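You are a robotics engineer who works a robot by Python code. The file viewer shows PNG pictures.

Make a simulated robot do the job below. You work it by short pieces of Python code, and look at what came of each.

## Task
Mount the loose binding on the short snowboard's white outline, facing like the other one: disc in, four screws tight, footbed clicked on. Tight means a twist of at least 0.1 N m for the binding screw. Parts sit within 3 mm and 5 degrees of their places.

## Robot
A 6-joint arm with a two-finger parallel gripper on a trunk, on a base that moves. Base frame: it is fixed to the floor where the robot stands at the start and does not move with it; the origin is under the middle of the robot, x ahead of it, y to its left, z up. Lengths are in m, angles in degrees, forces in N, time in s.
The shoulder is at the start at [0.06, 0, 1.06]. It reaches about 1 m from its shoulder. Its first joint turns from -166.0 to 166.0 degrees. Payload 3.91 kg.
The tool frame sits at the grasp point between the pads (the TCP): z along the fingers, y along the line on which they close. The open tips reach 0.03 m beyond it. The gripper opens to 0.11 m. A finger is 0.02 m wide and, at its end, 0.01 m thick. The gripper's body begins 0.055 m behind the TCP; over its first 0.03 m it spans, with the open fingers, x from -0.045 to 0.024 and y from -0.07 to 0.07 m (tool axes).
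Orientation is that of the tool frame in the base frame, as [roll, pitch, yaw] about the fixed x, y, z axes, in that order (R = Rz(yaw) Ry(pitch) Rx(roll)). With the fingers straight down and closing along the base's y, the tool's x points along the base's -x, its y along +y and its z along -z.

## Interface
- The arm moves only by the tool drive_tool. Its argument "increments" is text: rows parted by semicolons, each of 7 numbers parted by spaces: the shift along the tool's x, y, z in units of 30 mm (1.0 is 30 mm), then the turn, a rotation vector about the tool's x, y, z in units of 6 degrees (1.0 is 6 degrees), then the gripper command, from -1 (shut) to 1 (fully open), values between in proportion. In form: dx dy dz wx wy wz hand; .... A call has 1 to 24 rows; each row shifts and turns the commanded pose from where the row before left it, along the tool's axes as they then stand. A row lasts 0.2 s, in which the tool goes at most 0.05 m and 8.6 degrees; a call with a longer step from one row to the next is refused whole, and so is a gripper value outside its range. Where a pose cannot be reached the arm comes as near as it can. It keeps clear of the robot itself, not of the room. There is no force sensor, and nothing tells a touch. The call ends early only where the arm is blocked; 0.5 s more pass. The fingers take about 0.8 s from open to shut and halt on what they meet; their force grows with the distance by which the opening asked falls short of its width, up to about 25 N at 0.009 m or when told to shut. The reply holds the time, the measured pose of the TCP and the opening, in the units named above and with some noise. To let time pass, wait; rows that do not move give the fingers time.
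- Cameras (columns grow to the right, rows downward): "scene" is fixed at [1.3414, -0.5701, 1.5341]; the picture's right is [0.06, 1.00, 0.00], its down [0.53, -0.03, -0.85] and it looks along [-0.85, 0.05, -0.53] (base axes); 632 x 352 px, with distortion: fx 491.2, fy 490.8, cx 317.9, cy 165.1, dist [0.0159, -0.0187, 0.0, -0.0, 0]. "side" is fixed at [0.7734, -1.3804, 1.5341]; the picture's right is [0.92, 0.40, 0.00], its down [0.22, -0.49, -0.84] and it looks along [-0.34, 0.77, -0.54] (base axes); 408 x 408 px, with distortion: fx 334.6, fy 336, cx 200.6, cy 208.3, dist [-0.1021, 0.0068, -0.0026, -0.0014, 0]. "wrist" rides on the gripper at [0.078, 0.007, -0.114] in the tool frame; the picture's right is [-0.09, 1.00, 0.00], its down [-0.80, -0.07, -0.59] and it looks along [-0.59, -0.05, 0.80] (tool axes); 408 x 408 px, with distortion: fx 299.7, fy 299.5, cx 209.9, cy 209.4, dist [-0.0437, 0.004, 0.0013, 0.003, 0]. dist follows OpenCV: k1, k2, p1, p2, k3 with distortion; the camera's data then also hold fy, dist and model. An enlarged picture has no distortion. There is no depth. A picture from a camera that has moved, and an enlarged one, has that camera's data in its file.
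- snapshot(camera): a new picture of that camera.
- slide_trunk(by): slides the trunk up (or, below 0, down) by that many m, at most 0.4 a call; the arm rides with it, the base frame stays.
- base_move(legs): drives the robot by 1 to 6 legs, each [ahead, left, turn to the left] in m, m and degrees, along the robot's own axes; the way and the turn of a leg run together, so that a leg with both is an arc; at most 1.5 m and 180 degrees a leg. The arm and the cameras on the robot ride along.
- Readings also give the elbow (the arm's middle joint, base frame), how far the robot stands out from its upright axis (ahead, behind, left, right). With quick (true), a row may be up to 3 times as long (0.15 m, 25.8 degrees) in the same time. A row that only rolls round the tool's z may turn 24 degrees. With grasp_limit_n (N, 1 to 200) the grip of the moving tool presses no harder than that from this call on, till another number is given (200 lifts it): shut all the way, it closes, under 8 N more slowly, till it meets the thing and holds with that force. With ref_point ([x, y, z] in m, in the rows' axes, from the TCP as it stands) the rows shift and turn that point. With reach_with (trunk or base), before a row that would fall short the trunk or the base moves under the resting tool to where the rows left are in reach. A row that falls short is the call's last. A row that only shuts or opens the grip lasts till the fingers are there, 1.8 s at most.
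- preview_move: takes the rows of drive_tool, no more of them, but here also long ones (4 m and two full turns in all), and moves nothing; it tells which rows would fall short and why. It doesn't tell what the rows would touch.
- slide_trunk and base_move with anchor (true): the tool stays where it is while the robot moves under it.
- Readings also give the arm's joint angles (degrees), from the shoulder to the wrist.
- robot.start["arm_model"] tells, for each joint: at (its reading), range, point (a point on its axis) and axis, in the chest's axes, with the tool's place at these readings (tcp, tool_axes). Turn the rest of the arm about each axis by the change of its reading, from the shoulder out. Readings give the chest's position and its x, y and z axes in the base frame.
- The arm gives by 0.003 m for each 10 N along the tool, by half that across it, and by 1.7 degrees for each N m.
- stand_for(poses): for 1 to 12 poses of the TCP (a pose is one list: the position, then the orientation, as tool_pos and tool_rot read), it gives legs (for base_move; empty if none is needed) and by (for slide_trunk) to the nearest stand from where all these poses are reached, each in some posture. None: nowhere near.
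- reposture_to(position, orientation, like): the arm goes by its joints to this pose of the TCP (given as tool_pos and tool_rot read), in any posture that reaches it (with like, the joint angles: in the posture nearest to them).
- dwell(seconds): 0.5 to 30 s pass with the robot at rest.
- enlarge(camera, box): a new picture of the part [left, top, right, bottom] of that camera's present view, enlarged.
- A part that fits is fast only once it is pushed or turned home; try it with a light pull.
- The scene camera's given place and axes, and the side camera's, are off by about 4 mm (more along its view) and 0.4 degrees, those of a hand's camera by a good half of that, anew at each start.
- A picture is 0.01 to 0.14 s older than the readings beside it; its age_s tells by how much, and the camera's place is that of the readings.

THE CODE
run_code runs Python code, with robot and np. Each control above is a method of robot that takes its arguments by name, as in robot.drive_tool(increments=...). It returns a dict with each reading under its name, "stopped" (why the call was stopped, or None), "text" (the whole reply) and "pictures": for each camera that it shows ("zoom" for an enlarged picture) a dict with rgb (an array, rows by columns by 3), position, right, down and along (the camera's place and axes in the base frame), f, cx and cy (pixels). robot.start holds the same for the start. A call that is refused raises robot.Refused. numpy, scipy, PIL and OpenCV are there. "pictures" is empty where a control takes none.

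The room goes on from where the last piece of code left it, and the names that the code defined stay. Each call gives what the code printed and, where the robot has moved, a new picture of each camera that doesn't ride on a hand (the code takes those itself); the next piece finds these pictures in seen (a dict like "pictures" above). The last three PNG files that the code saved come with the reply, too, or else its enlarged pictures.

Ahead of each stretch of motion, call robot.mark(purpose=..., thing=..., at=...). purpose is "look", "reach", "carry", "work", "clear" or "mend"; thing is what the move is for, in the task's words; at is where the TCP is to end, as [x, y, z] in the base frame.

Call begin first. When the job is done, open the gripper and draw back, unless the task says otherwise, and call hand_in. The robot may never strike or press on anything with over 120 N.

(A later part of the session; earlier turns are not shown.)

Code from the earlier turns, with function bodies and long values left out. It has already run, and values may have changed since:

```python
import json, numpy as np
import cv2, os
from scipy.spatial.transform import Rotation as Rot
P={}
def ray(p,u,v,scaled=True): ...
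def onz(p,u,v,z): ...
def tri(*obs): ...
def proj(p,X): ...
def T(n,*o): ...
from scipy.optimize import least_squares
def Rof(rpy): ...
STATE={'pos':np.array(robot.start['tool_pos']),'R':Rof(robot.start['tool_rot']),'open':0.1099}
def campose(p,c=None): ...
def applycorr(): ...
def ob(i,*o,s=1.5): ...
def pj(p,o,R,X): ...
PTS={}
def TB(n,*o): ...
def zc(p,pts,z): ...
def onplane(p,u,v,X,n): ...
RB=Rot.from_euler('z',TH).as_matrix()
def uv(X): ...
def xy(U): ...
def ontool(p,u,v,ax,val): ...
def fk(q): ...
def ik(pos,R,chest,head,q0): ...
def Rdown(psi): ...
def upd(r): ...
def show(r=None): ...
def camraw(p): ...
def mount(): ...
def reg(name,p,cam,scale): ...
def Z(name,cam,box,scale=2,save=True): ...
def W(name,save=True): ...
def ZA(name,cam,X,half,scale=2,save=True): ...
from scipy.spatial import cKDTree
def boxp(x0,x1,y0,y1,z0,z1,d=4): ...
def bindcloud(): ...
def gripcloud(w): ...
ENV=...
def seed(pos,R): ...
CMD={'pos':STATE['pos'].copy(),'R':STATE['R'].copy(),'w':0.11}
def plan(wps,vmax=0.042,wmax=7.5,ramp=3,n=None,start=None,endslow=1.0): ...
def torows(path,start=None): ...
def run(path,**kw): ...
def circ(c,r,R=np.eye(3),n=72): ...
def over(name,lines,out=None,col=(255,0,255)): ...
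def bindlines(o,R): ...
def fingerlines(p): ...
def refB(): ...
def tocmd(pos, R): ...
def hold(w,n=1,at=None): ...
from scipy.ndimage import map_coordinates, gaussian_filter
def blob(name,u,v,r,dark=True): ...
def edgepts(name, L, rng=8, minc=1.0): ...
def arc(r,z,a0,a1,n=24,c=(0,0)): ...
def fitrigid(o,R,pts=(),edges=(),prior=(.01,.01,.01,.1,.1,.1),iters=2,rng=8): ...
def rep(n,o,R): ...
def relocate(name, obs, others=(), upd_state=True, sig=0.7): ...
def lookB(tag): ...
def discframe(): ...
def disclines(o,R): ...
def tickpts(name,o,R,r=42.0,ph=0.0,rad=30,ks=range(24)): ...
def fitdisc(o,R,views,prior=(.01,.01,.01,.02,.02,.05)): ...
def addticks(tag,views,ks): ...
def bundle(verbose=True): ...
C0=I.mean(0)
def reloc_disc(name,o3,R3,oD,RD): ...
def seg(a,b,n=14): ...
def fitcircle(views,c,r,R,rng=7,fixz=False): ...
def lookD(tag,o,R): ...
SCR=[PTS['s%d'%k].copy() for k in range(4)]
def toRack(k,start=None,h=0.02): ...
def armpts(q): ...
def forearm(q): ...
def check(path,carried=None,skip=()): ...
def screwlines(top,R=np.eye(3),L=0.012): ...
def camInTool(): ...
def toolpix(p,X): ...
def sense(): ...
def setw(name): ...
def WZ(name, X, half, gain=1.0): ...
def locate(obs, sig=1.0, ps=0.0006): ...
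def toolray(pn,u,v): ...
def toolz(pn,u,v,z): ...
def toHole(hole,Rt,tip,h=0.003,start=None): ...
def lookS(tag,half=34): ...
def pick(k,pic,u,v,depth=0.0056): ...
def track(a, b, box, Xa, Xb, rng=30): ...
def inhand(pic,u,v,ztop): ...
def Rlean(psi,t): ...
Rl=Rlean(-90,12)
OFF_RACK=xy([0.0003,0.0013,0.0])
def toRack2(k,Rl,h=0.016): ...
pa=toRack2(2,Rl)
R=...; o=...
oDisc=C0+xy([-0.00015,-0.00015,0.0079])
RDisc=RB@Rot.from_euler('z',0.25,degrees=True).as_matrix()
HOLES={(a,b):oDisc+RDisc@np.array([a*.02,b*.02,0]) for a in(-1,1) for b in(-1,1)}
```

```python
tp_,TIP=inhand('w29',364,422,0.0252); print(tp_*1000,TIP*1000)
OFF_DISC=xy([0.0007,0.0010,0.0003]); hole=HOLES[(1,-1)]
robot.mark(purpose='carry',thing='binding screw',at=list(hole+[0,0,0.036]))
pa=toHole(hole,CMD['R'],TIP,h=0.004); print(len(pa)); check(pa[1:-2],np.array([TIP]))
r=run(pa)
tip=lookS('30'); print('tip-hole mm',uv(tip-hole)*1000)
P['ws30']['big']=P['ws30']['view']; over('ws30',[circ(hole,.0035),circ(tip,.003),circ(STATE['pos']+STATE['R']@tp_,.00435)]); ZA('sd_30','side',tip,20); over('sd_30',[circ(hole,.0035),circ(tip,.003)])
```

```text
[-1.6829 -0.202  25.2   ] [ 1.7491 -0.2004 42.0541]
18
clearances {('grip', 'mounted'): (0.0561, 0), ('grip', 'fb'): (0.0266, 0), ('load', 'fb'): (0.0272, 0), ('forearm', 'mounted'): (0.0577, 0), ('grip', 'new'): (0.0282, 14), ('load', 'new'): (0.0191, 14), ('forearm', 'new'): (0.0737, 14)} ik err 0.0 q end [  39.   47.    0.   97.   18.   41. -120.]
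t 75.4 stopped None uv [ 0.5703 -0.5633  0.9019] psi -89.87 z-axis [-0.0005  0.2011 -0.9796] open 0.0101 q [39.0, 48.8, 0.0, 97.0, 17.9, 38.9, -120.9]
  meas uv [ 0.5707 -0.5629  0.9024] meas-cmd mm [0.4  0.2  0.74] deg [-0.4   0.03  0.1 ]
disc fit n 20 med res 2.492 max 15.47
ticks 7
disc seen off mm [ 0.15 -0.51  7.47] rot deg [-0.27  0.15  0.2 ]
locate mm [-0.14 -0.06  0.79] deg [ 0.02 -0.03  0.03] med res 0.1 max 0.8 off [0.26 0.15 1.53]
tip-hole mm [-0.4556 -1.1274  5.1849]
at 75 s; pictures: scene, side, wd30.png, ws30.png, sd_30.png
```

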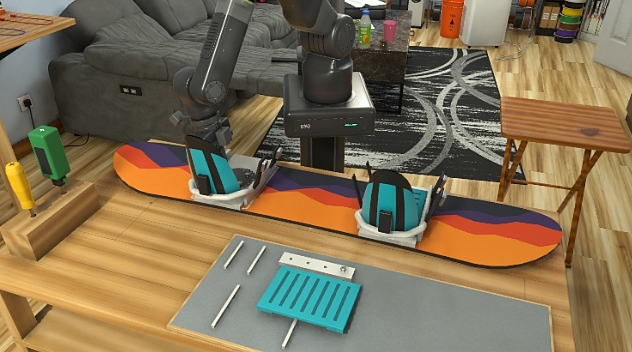

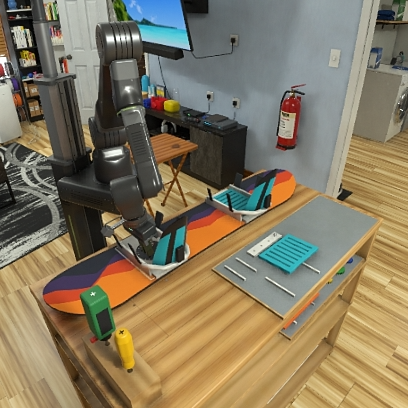

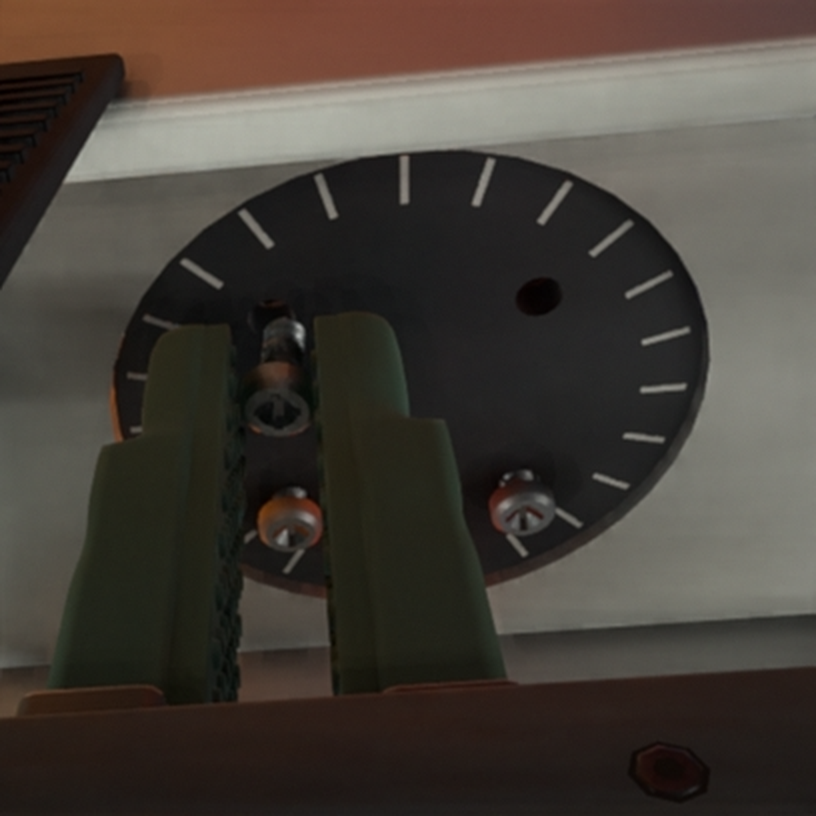

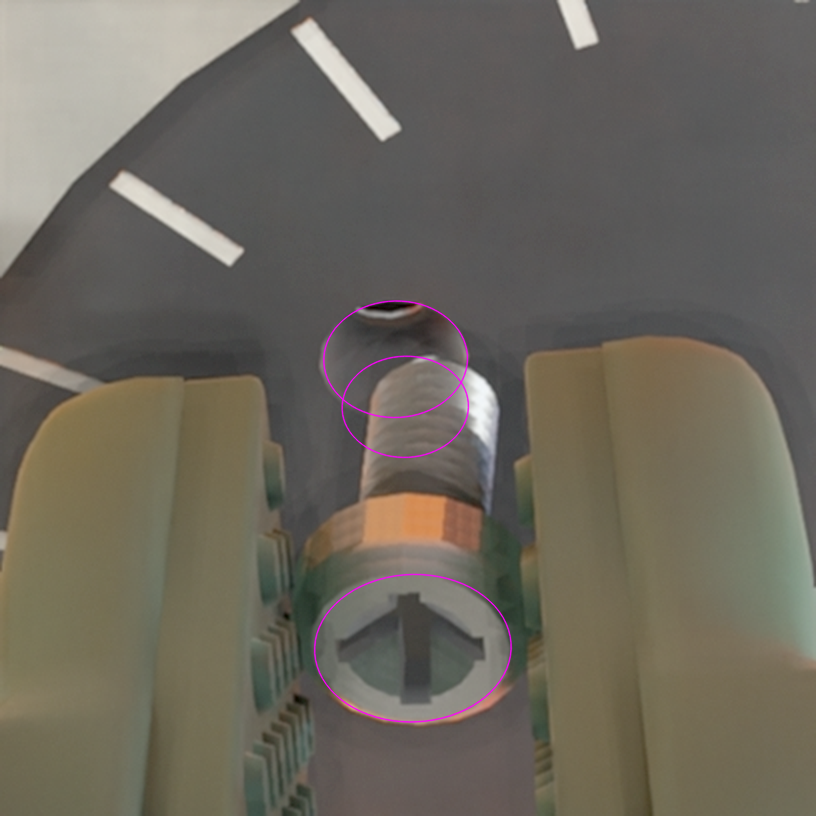

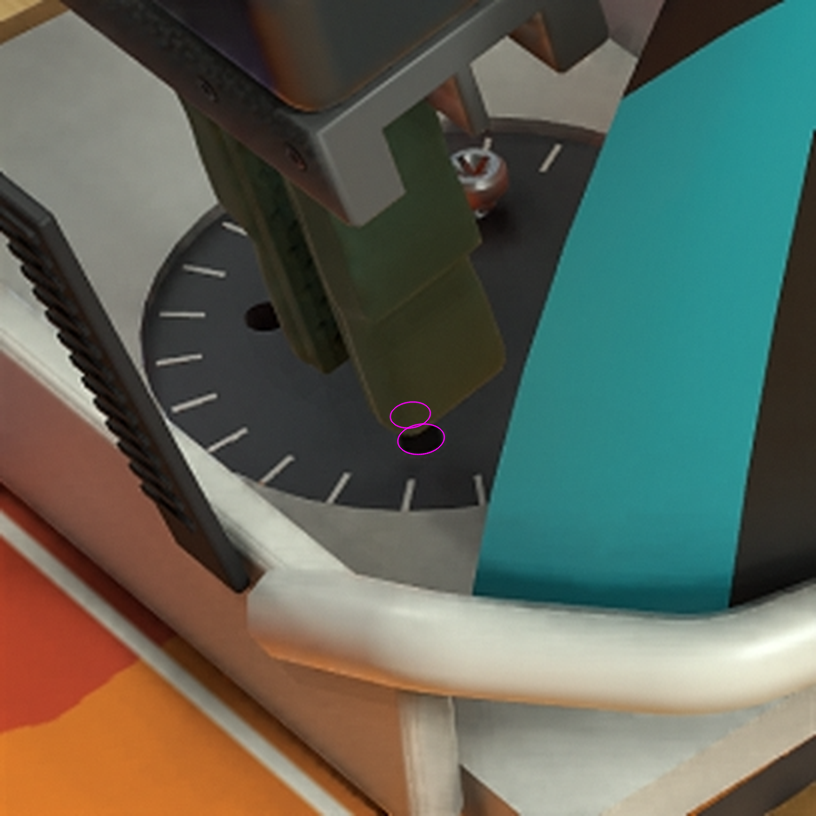

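```python
def ticks2(name,o,R):
    p=P[name]; g=gaussian_filter(p['big'].astype(float).mean(2),0.8); out=[]
    for k in range(24):
        a=np.radians(15*k); e=np.array([np.cos(a),np.sin(a),0]); q=np.array([proj(p,o+R@e*r/1000) for r in(37.5,41.5,45.5)]); L=np.linalg.norm(q[2]-q[0]); w=int(L*0.9)+12
        x0,y0=int(q[1,0])-w,int(q[1,1])-w
        if min(q[:,0].min(),q[:,1].min())<4 or q[:,0].max()>g.shape[1]-4 or q[:,1].max()>g.shape[0]-4: continue
        x0,y0=max(x0,0),max(y0,0); s=g[y0:y0+2*w,x0:x0+2*w]; yy,xx=np.mgrid[:s.shape[0],:s.shape[1]]; near=np.hypot(xx+x0-q[1,0],yy+y0-q[1,1])<L*0.33
        lo,hi=np.percentile(s[near],30),np.percentile(s[near],97)
        if hi-lo<18: continue
        n,lab,st,cen=cv2.connectedComponentsWithStats((s>(lo+hi)/2).astype(np.uint8))
        for j in range(1,n):
            if np.hypot(*(cen[j]+(x0,y0)-q[1]))>L*0.33+3: continue
            Y,X=np.nonzero(lab==j); t=(q[2]-q[0])/L; pr=X*t[0]+Y*t[1]; pn=-X*t[1]+Y*t[0]
            if abs(pr.std()*12**.5/L-1)<0.1 and pn.std()*12**.5<0.35*L: out.append((name,cen[j,0]+x0,cen[j,1]+y0,tuple(e*41.5)))
    return out
def locdisc(name):
    tk=ticks2(name,oDisc,RDisc); print('ticks',len(tk)); locate([(n,oDisc+RDisc@np.array(X)/1000,u,v) for n,u,v,X in tk],sig=0.5,ps=0.001)
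def lookS(tag,half=34):
    tip=STATE['pos']+STATE['R']@TIP
    WZ('wd'+tag,oDisc,105); WZ('ws'+tag,tip,half,gain=1.5); locdisc('wd'+tag); P['ws'+tag]['big']=P['ws'+tag]['view']
    return STATE['pos']+STATE['R']@TIP
sense(); tip=lookS('30')
TIP=TIP+np.array([0,0.00143,0]); tip=STATE['pos']+STATE['R']@TIP; print('tip-hole',uv(tip-hole)*1000)
over('ws30',[circ(hole,.0035),circ(tip,.003),circ(STATE['pos']+STATE['R']@tp_,.00435)])
ax=STATE['R']@(TIP-tp_); ax/=np.linalg.norm(ax); rv=np.cross(ax,[0,0,-1.]); dR=Rot.from_rotvec(rv).as_matrix(); print(np.degrees(uv(rv)))
```

```text
ticks 3
locate mm [-0.18 -0.04  0.78] deg [ 0.   -0.01 -0.01] med res 0.2 max 0.2 off [0.21 0.17 1.52]
tip-hole [-1.9386 -1.1174  5.1735]
[-0.09   -4.7692  0.    ]
at 75 s; pictures: wd30.png, ws30.png
```

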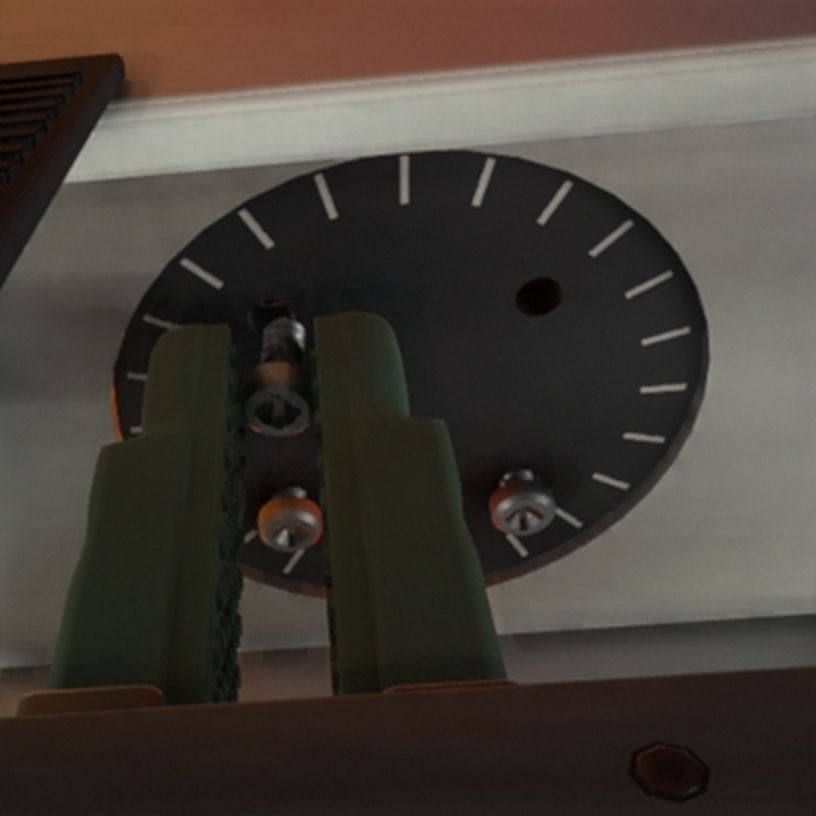

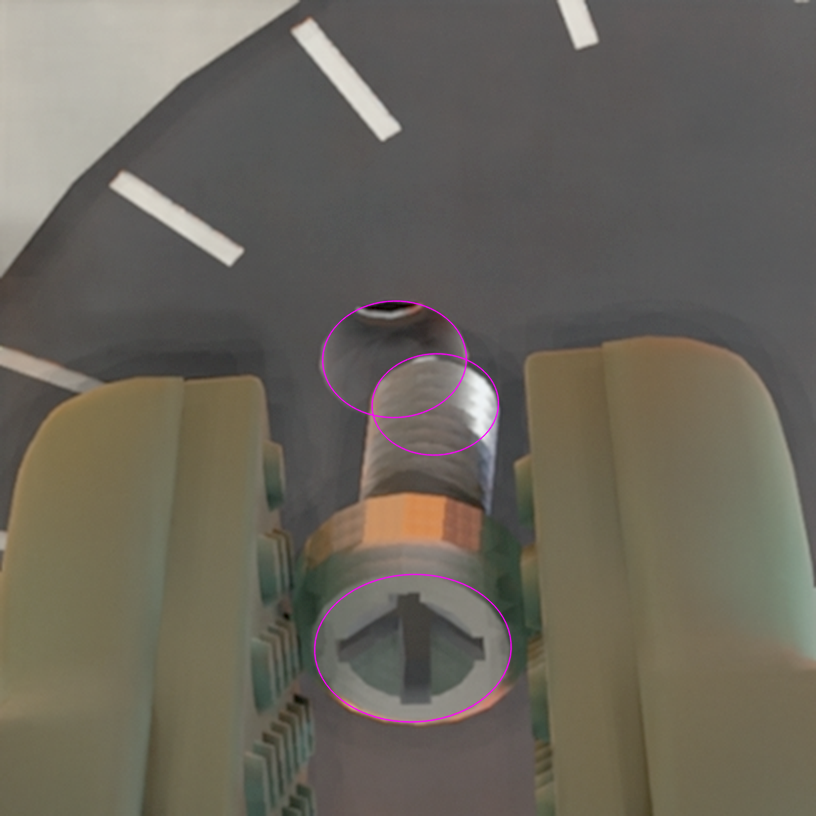

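```python
def ticks2(name,o,R):
    p=P[name]; g=gaussian_filter(p['big'].astype(float).mean(2),0.8); out=[]
    for k in range(24):
        a=np.radians(15*k); e=np.array([np.cos(a),np.sin(a),0]); q=np.array([proj(p,o+R@e*r/1000) for r in(38,41.5,45)]); L=np.linalg.norm(q[2]-q[0]); w=int(L*0.9)+14
        x0,y0=int(q[1,0])-w,int(q[1,1])-w
        if min(q[:,0].min(),q[:,1].min())<4 or q[:,0].max()>g.shape[1]-4 or q[:,1].max()>g.shape[0]-4: continue
        x0,y0=max(x0,0),max(y0,0); s=g[y0:y0+2*w,x0:x0+2*w]; yy,xx=np.mgrid[:s.shape[0],:s.shape[1]]; near=np.hypot(xx+x0-q[1,0],yy+y0-q[1,1])<L*0.36
        lo,hi=np.percentile(s[near],30),np.percentile(s[near],97)
        if hi-lo<18: continue
        n,lab,st,cen=cv2.connectedComponentsWithStats((s>(lo+hi)/2).astype(np.uint8))
        for j in range(1,n):
            if np.hypot(*(cen[j]+(x0,y0)-q[1]))>L*0.36+3: continue
            Y,X=np.nonzero(lab==j); t=(q[2]-q[0])/L; pr=X*t[0]+Y*t[1]; pn=-X*t[1]+Y*t[0]
            if abs(pr.std()*12**.5/L-1)<0.09 and pn.std()*12**.5<0.4*L: out.append((name,cen[j,0]+x0,cen[j,1]+y0,tuple(e*41.5)))
    return out
sense(); tip=lookS('30'); print('tip-hole',uv(tip-hole)*1000)
Rt=dR@STATE['R']; pt=hole+[0,0,0.0012]-Rt@TIP; p,Rc=tocmd(pt,Rt); pa=plan([(p,Rc,0.0)],n=3,ramp=1); check(pa[:1])
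r=run(pa)
tip=lookS('31'); print('tip-hole',uv(tip-hole)*1000)
over('ws31',[circ(hole,.0035),circ(tip,.003),circ(STATE['pos']+STATE['R']@tp_,.00435)])
```

```text
ticks 14
locate mm [-0.21  0.03  0.52] deg [ 0.07  0.01 -0.02] med res 0.24 max 0.6 off [0.18 0.24 1.26]
tip-hole [-1.981  -0.9979  4.9203]
clearances {('grip', 'new'): (0.0105, 0), ('forearm', 'new'): (0.0649, 0)} ik err 0.0 q end [  39.   49.    0.   97.   20.   38. -123.]
t 76.3 stopped None uv [ 0.5705 -0.5626  0.8987] psi -88.87 z-axis [ 0.078   0.202  -0.9763] open 0.0101 q [39.7, 48.4, 0.0, 98.9, 22.9, 33.7, -126.8]
  meas uv [ 0.5705 -0.5623  0.8987] meas-cmd mm [ 1.75 -0.22  0.85] deg [-0.26  0.08  0.15]
ticks 12
locate mm [-0.32  0.93  0.02] deg [ 0.03  0.01 -0.03] med res 0.19 max 1.1 off [1.43 0.71 0.87]
tip-hole [1.2025 0.5401 0.8185]
at 76 s; pictures: scene, side, ws30.png, wd31.png, ws31.png
```

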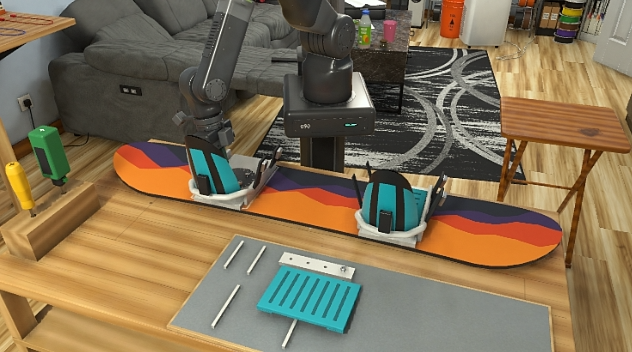

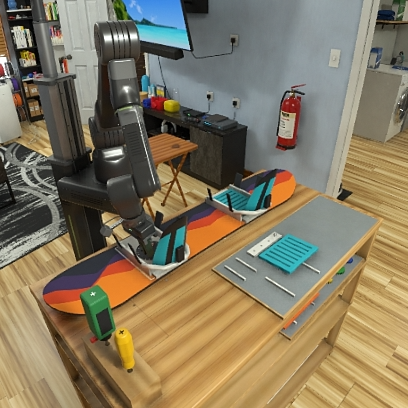

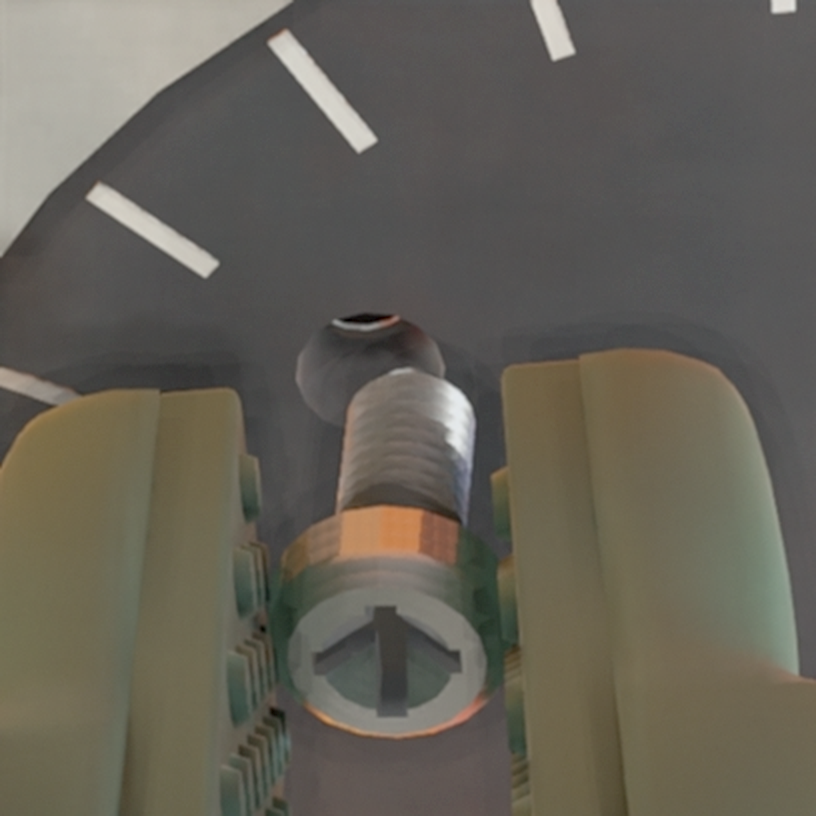

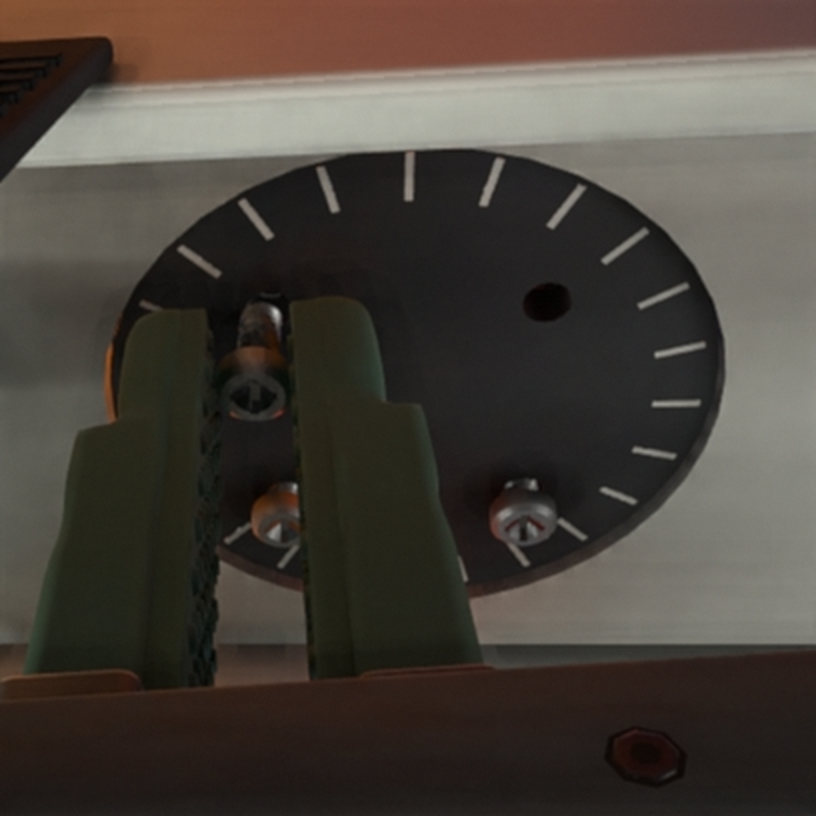

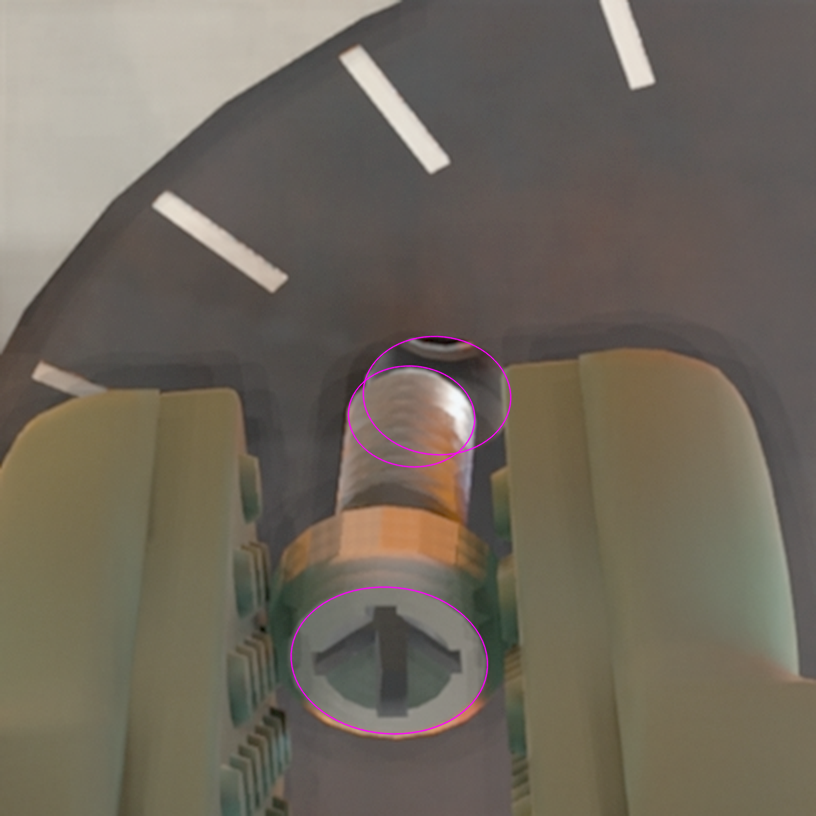

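```python
d=xy([-0.0009,-0.0003,0])
r=run(plan([(CMD['pos']+d+[0,0,-0.0005],None,0.0),(CMD['pos']+d+[0,0,-0.0075],None,0.0)],n=4,ramp=1))
tip=lookS('32'); print('tip-hole',uv(tip-hole)*1000)
over('ws32',[circ(hole,.0035),circ(tip,.003),circ(STATE['pos']+STATE['R']@tp_,.00435)])
```

```text
t 77.4 stopped None uv [ 0.5685 -0.5608  0.8912] psi -88.87 z-axis [ 0.078   0.202  -0.9763] open 0.0102 q [39.8, 49.2, 0.0, 98.9, 23.4, 33.0, -127.5]
  meas uv [ 0.5685 -0.5607  0.8919] meas-cmd mm [0.57 1.63 1.46] deg [-0.21  0.13  0.14]
ticks 13
locate mm [ 0.51 -0.6   0.27] deg [-0.01 -0.02  0.09] med res 0.24 max 0.7 off [1.08 1.03 1.73]
tip-hole [-0.0808  0.571  -5.8185]
at 77 s; pictures: scene, side, wd32.png, ws32.png
```

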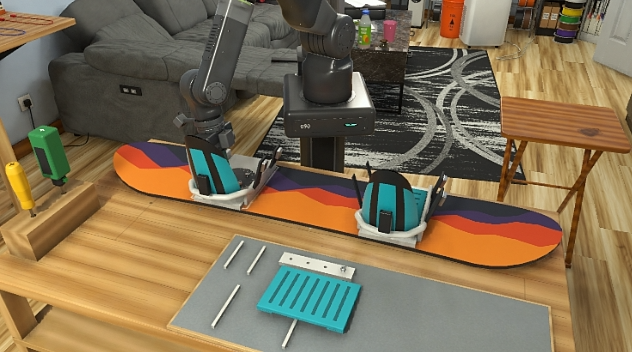

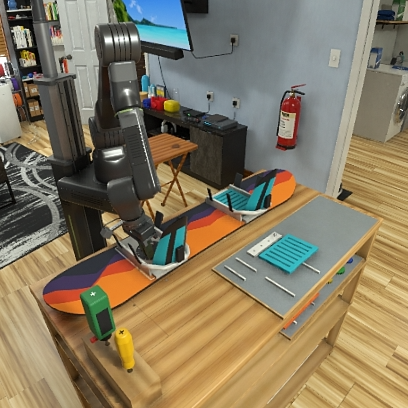

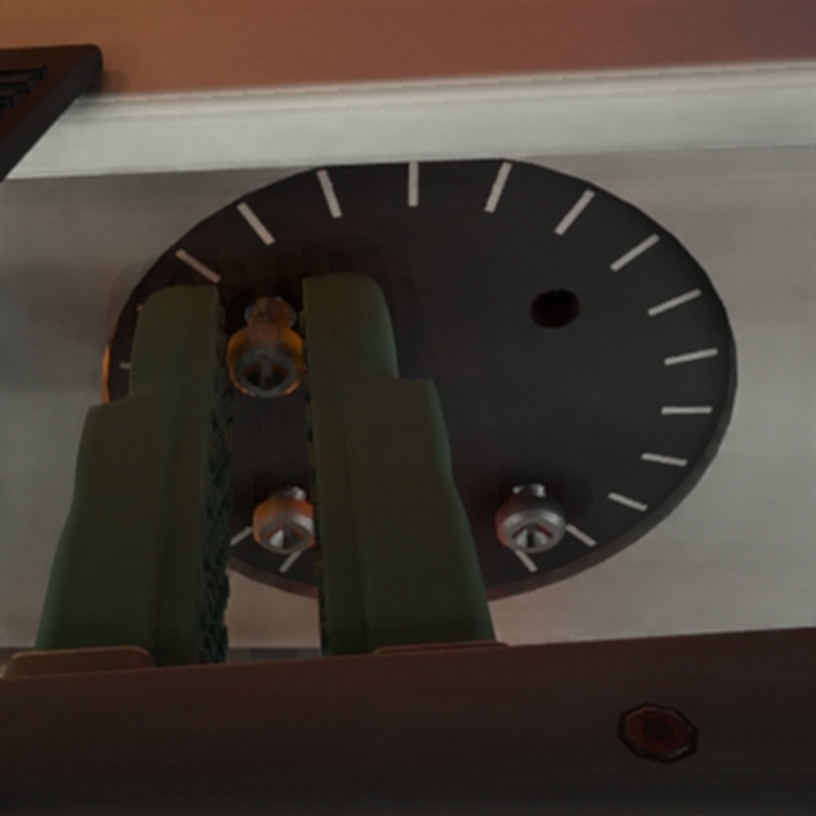

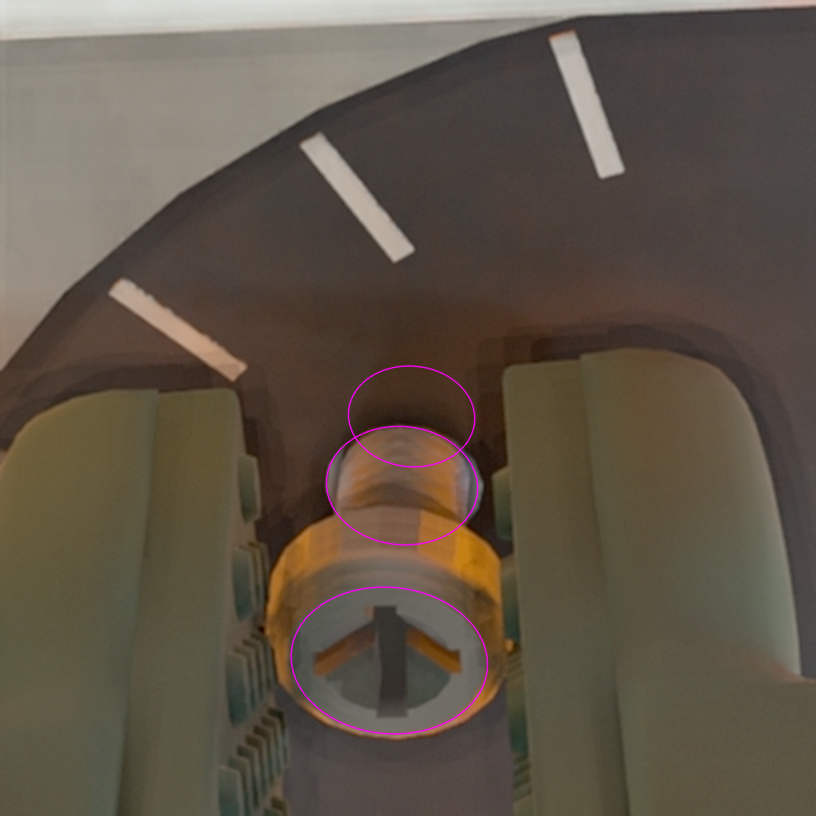

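```python
pa=plan([(CMD['pos']+xy([0.0,-0.0004,-0.0014]),None,0.0)],n=1,ramp=1)
r=run(pa+hold(0.0,1,pa[-1])+hold(0.019,1,pa[-1]))
tip=lookS('33'); print('tip-hole',uv(tip-hole)*1000)
over('ws33',[circ(PTS['i3']+[0,0,0.01585],.00435)])
```

```text
t 78.3 stopped None uv [ 0.5684 -0.5622  0.8901] psi -88.87 z-axis [ 0.0866  0.2054 -0.9748] open 0.019 q [40.1, 49.5, 0.0, 98.9, 24.3, 32.6, -128.7]
  meas uv [ 0.5688 -0.5622  0.8907] meas-cmd mm [0.94 0.61 1.71] deg [-0.03 -0.33  0.04]
ticks 12
locate mm [-0.04  0.17 -0.63] deg [0.   0.02 1.05] med res 0.26 max 0.7 off [0.9  0.78 1.09]
tip-hole [-0.0503  0.0987 -7.8238]
at 78 s; pictures: scene, side, wd33.png, ws33.png
```

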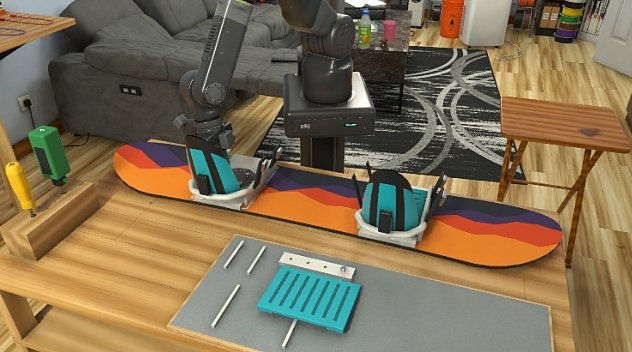

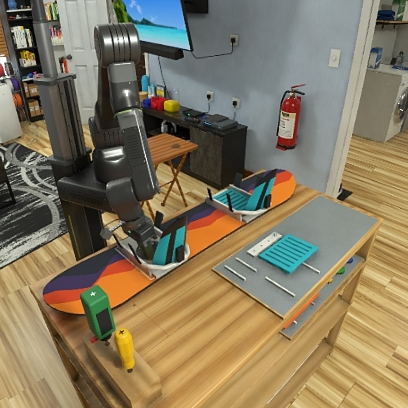

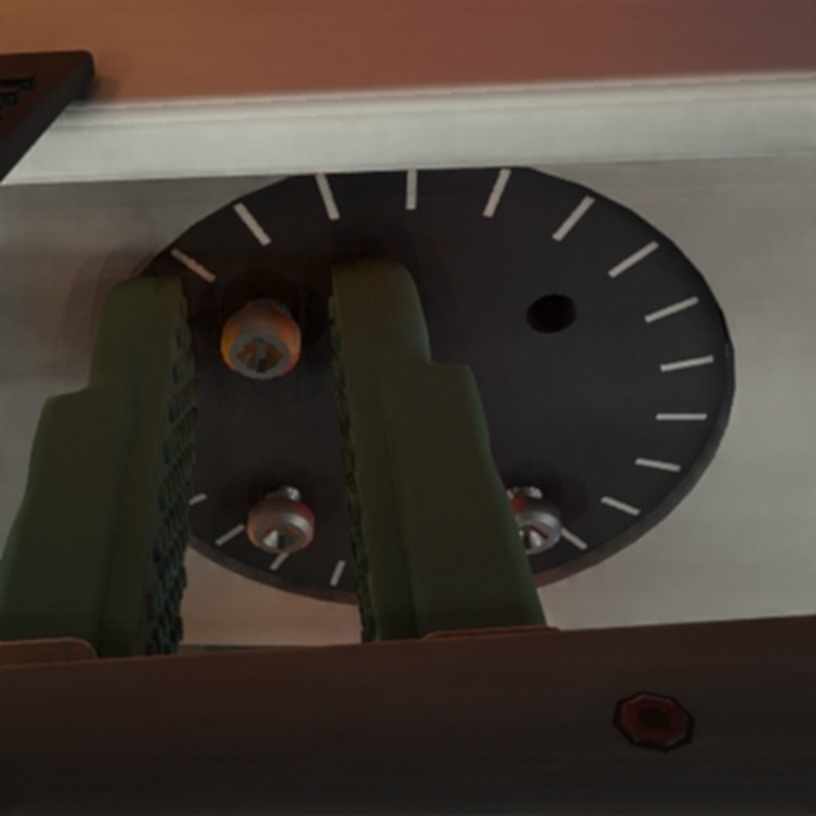

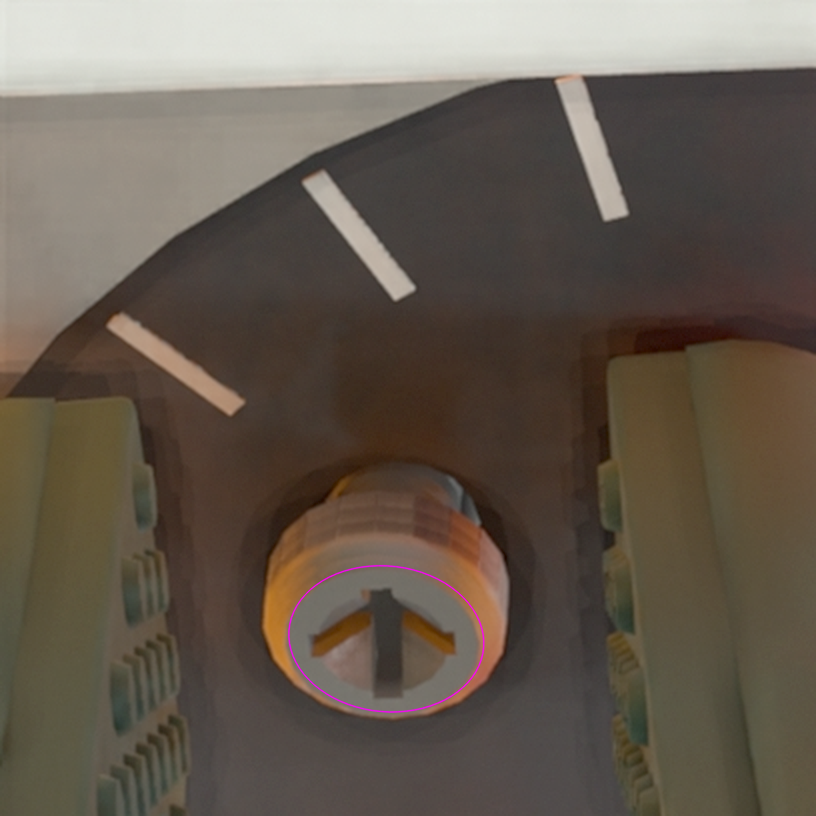

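```python
OFF_RACK=xy([0.0002,0.0006,0.0006])
pa=toRack2(3,Rl,h=0.010)
robot.mark(purpose='reach',thing='binding screw',at=list(SCR[3]+[0,0,0.025]))
r=run(pa)
ZA('sc_34d','scene',C0+[0,0,0.015],55,save=False); ZA('sd_34d','side',C0+[0,0,0.015],34)
WZ('w34',SCR[3],50); over('w34',screwlines(SCR[3])[:1]); ZA('sd_34','side',SCR[3]+[0,0,0.008],25);over('sd_34',fingerlines('sd_34')); print(proj('w34',SCR[3]))
def disc_fixed(tag):
    o,R=oDisc.copy(),RDisc.copy()
    for it in range(2):
        tk=ticks2('sc_'+tag,o,R)+ticks2('sd_'+tag,o,R)
        def f(x): return np.ravel([proj(n,o+xy([x[0],x[1],0])+Rot.from_euler('z',x[2]).as_matrix()@R@np.array(X)/1000)-(u,v) for n,u,v,X in tk])
        s=least_squares(f,np.zeros(3),x_scale=1e-3,loss='cauchy'); o=o+xy([s.x[0],s.x[1],0]); R=Rot.from_euler('z',s.x[2]).as_matrix()@R
    print(len(tk),np.median(abs(s.fun)).round(2)); rep('disc',o,R); return o,R
o,R=disc_fixed('34d'); disc_fixed('28d')
```

```text
clearances {('grip', 'new'): (0.028, 5), ('grip', 'mounted'): (0.0326, 16), ('grip', 'fb'): (0.005, 16), ('forearm', 'mounted'): (0.0283, 16)} ik err 0.0 q end [  0.  64.   0.  59.  14.  53. -76.]
t 82.3 stopped None uv [ 0.7743 -0.1982  0.9013] psi -89.97 z-axis [ 0.0016  0.2079 -0.9781] open 0.0222 q [0.3, 63.6, 0.0, 60.0, 13.9, 52.3, -75.9]
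  meas uv [ 0.7743 -0.1987  0.9005] meas-cmd mm [-0.98  1.55  0.23] deg [-0.05 -0.13 -0.01]
[409.6305 415.6599]
17 0.47
disc off mm [ 0.04 -0.05  7.9 ] rot deg [ 0.    0.   -0.85]
17 0.38
disc off mm [-0.24 -0.2   7.9 ] rot deg [0.  0.  0.1]
at 82 s; pictures: scene, side, sd_34d.png, w34.png, sd_34.png
```

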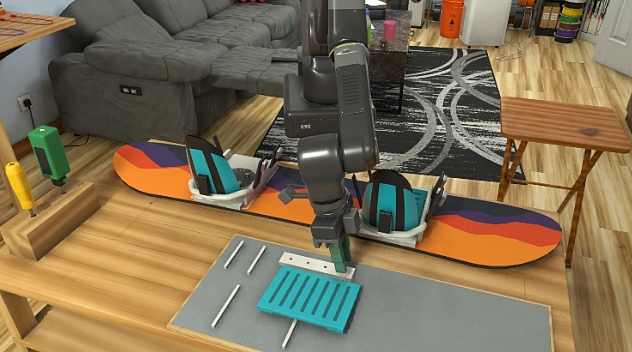

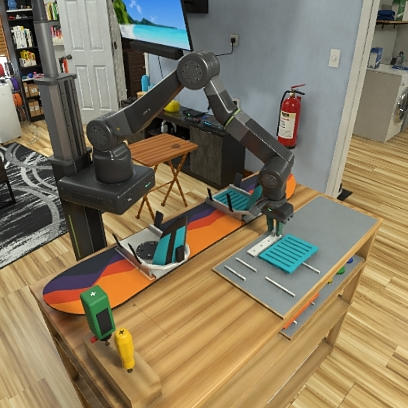

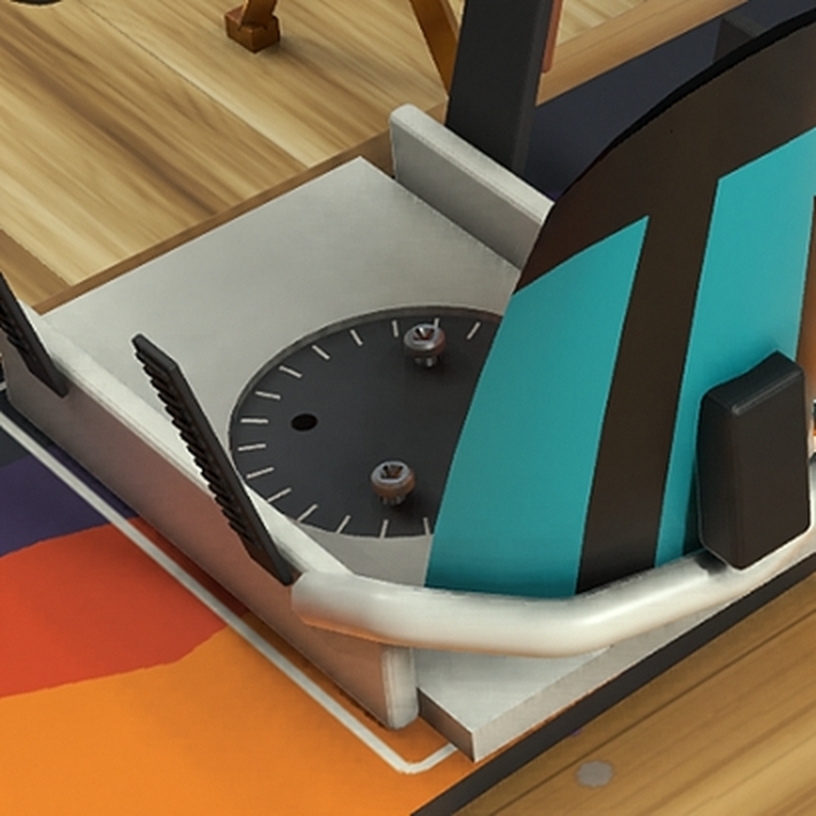

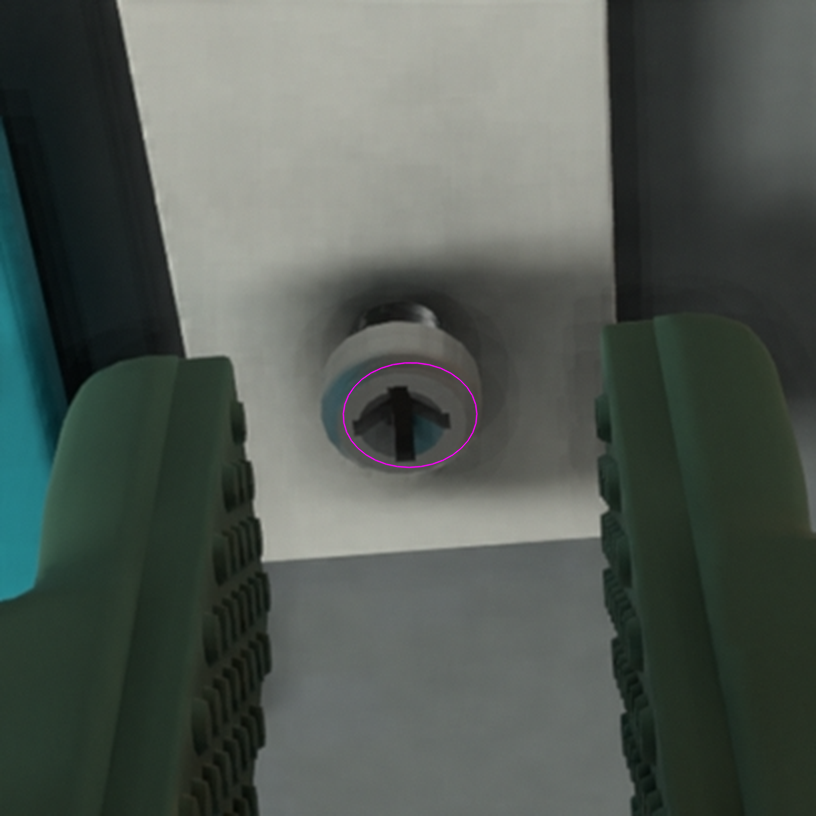

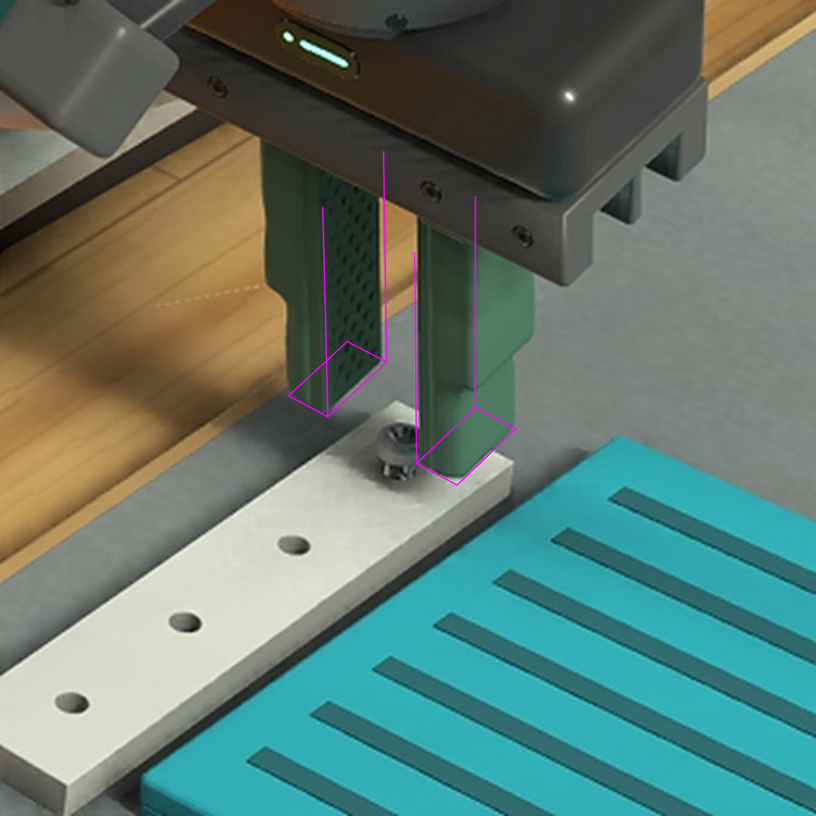

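```python
oDisc=C0+xy([0.00004,-0.00005,0.0079]); RDisc=RB@Rot.from_euler('z',-0.8,degrees=True).as_matrix()
HOLES={(a,b):oDisc+RDisc@np.array([a*.02,b*.02,0]) for a in(-1,1) for b in(-1,1)}
locate([('w34',SCR[3],402,423)],sig=1.0)
ax=STATE['R'].T@np.array([0,0,-1.]); want=np.array([0,0,0.030])-ax*0.0044
g=SCR[3]-STATE['R']@want; off=0.4*(STATE['pos']-CMD['pos'])+0.6*xy([0.0003,0.001,0.0008])
r=run(plan([(g-off,None,0.022)],n=3,ramp=1))
WZ('w35',SCR[3],50); over('w35',screwlines(SCR[3])[:1]); ZA('sd_35','side',SCR[3]+[0,0,0.008],25);over('sd_35',fingerlines('sd_35')); print(proj('w35',SCR[3]),STATE['R'].T@(SCR[3]-STATE['pos']),want)
```

```text
locate mm [-0.54 -0.35 -0.27] deg [-0.  0.  0.] med res 0.07 max 0.1 off [-1.53  1.2  -0.04]
t 83.4 stopped None uv [ 0.7764 -0.1985  0.8905] psi -89.97 z-axis [ 0.0016  0.2079 -0.9781] open 0.0222 q [0.4, 64.6, 0.0, 59.7, 14.0, 51.7, -76.2]
  meas uv [ 0.7763 -0.199   0.8909] meas-cmd mm [0.38 1.65 0.37] deg [-0.05 -0.14 -0.  ]
[409.0309 414.0953] [-0.0004  0.0008  0.0255] [-0.0009 -0.      0.0257]
at 83 s; pictures: scene, side, w35.png, sd_35.png
```

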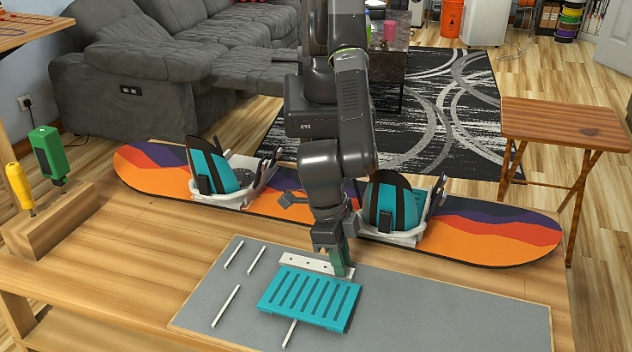

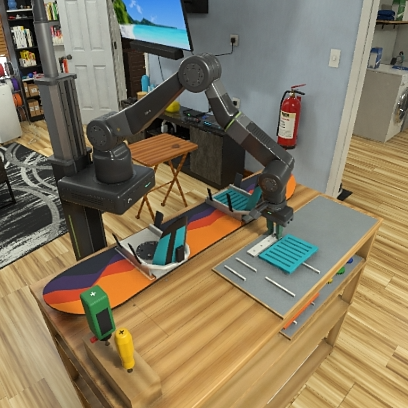

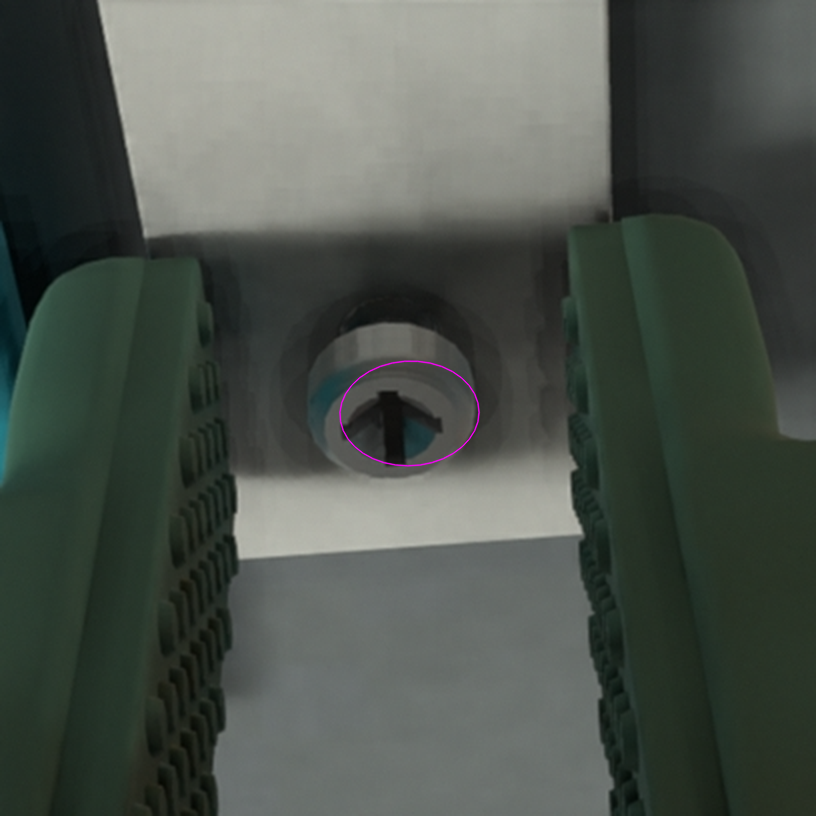

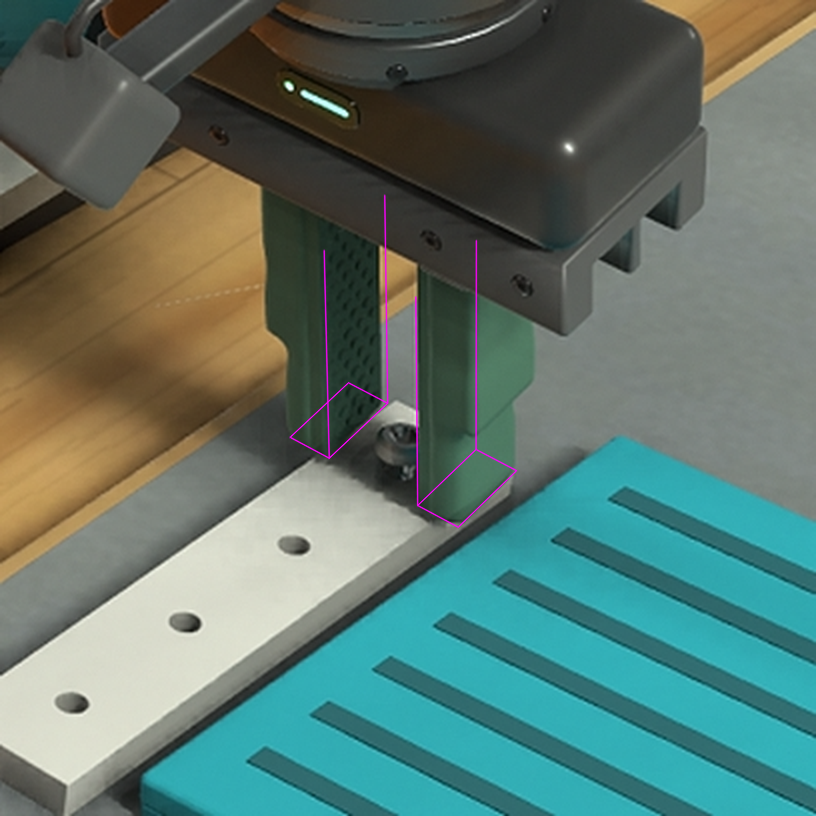

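```python
locate([('w35',SCR[3],392,428)],sig=1.0); h_=STATE['R'].T@(SCR[3]-STATE['pos']); print(h_)
q=(CMD['pos']+STATE['R']@np.array([0,h_[1],0]),CMD['R'],0.022)
r=run([q]+hold(0.0,2,q),grasp_limit_n=12)
tp_=np.array([h_[0],0,h_[2]]); TIP=tp_+STATE['R'].T@np.array([0,0,-0.0172])
OFF_DISC=xy([0.0006,0.0006,0.001]); hole=HOLES[(-1,-1)]
WZ('w36',SCR[3],34,gain=1.3)
print(r['opening'])
if 0.009<r['opening']<0.0112:
    robot.mark(purpose='carry',thing='binding screw',at=list(hole+[0,0,0.036]))
    pa=toHole(hole,CMD['R'],TIP,h=0.003); print(len(pa)); check(pa[1:-2],np.array([TIP]))
    r=run(pa)
    tip=lookS('37'); print('tip-hole mm',uv(tip-hole)*1000)
    over('ws37',[circ(hole,.0035),circ(tip,.003),circ(STATE['pos']+STATE['R']@tp_,.00435)])
```

```text
locate mm [-1.16 -0.68 -0.44] deg [-0.  0.  0.] med res 0.09 max 0.1 off [-0.79  0.97 -0.08]
[-0.0011 -0.0004  0.0252]
t 85.0 stopped None uv [ 0.7755 -0.1992  0.891 ] psi -89.97 z-axis [-0.0001  0.2062 -0.9785] open 0.0103 q [0.4, 64.6, 0.0, 59.5, 14.0, 52.1, -76.1]
  meas uv [ 0.7756 -0.1994  0.8913] meas-cmd mm [-0.64  1.28  0.68] deg [-0.06  0.06 -0.01]
0.0103
19
clearances {('grip', 'mounted'): (0.0317, 0), ('grip', 'fb'): (0.0275, 0), ('load', 'fb'): (0.028, 0), ('forearm', 'mounted'): (0.0479, 0), ('grip', 'new'): (0.0273, 15), ('load', 'new'): (0.0171, 15)} ik err 0.0 q end [  41.   45.    0.  103.   19.   38. -124.]
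t 89.1 stopped None uv [ 0.5308 -0.5612  0.9011] psi -89.97 z-axis [-0.0001  0.2062 -0.9785] open 0.0103 q [40.6, 47.1, 0.0, 102.7, 19.7, 35.5, -124.7]
  meas uv [ 0.5312 -0.5614  0.9011] meas-cmd mm [0.81 0.34 1.09] deg [-0.07  0.03  0.07]
ticks 14
locate mm [ 0.12 -0.11 -0.16] deg [ 0.02  0.02 -0.05] med res 0.2 max 1.2 off [0.94 0.23 0.93]
tip-hole mm [ 0.2952 -0.4114  2.9274]
at 89 s; pictures: scene, side, w36.png, wd37.png, ws37.png
```

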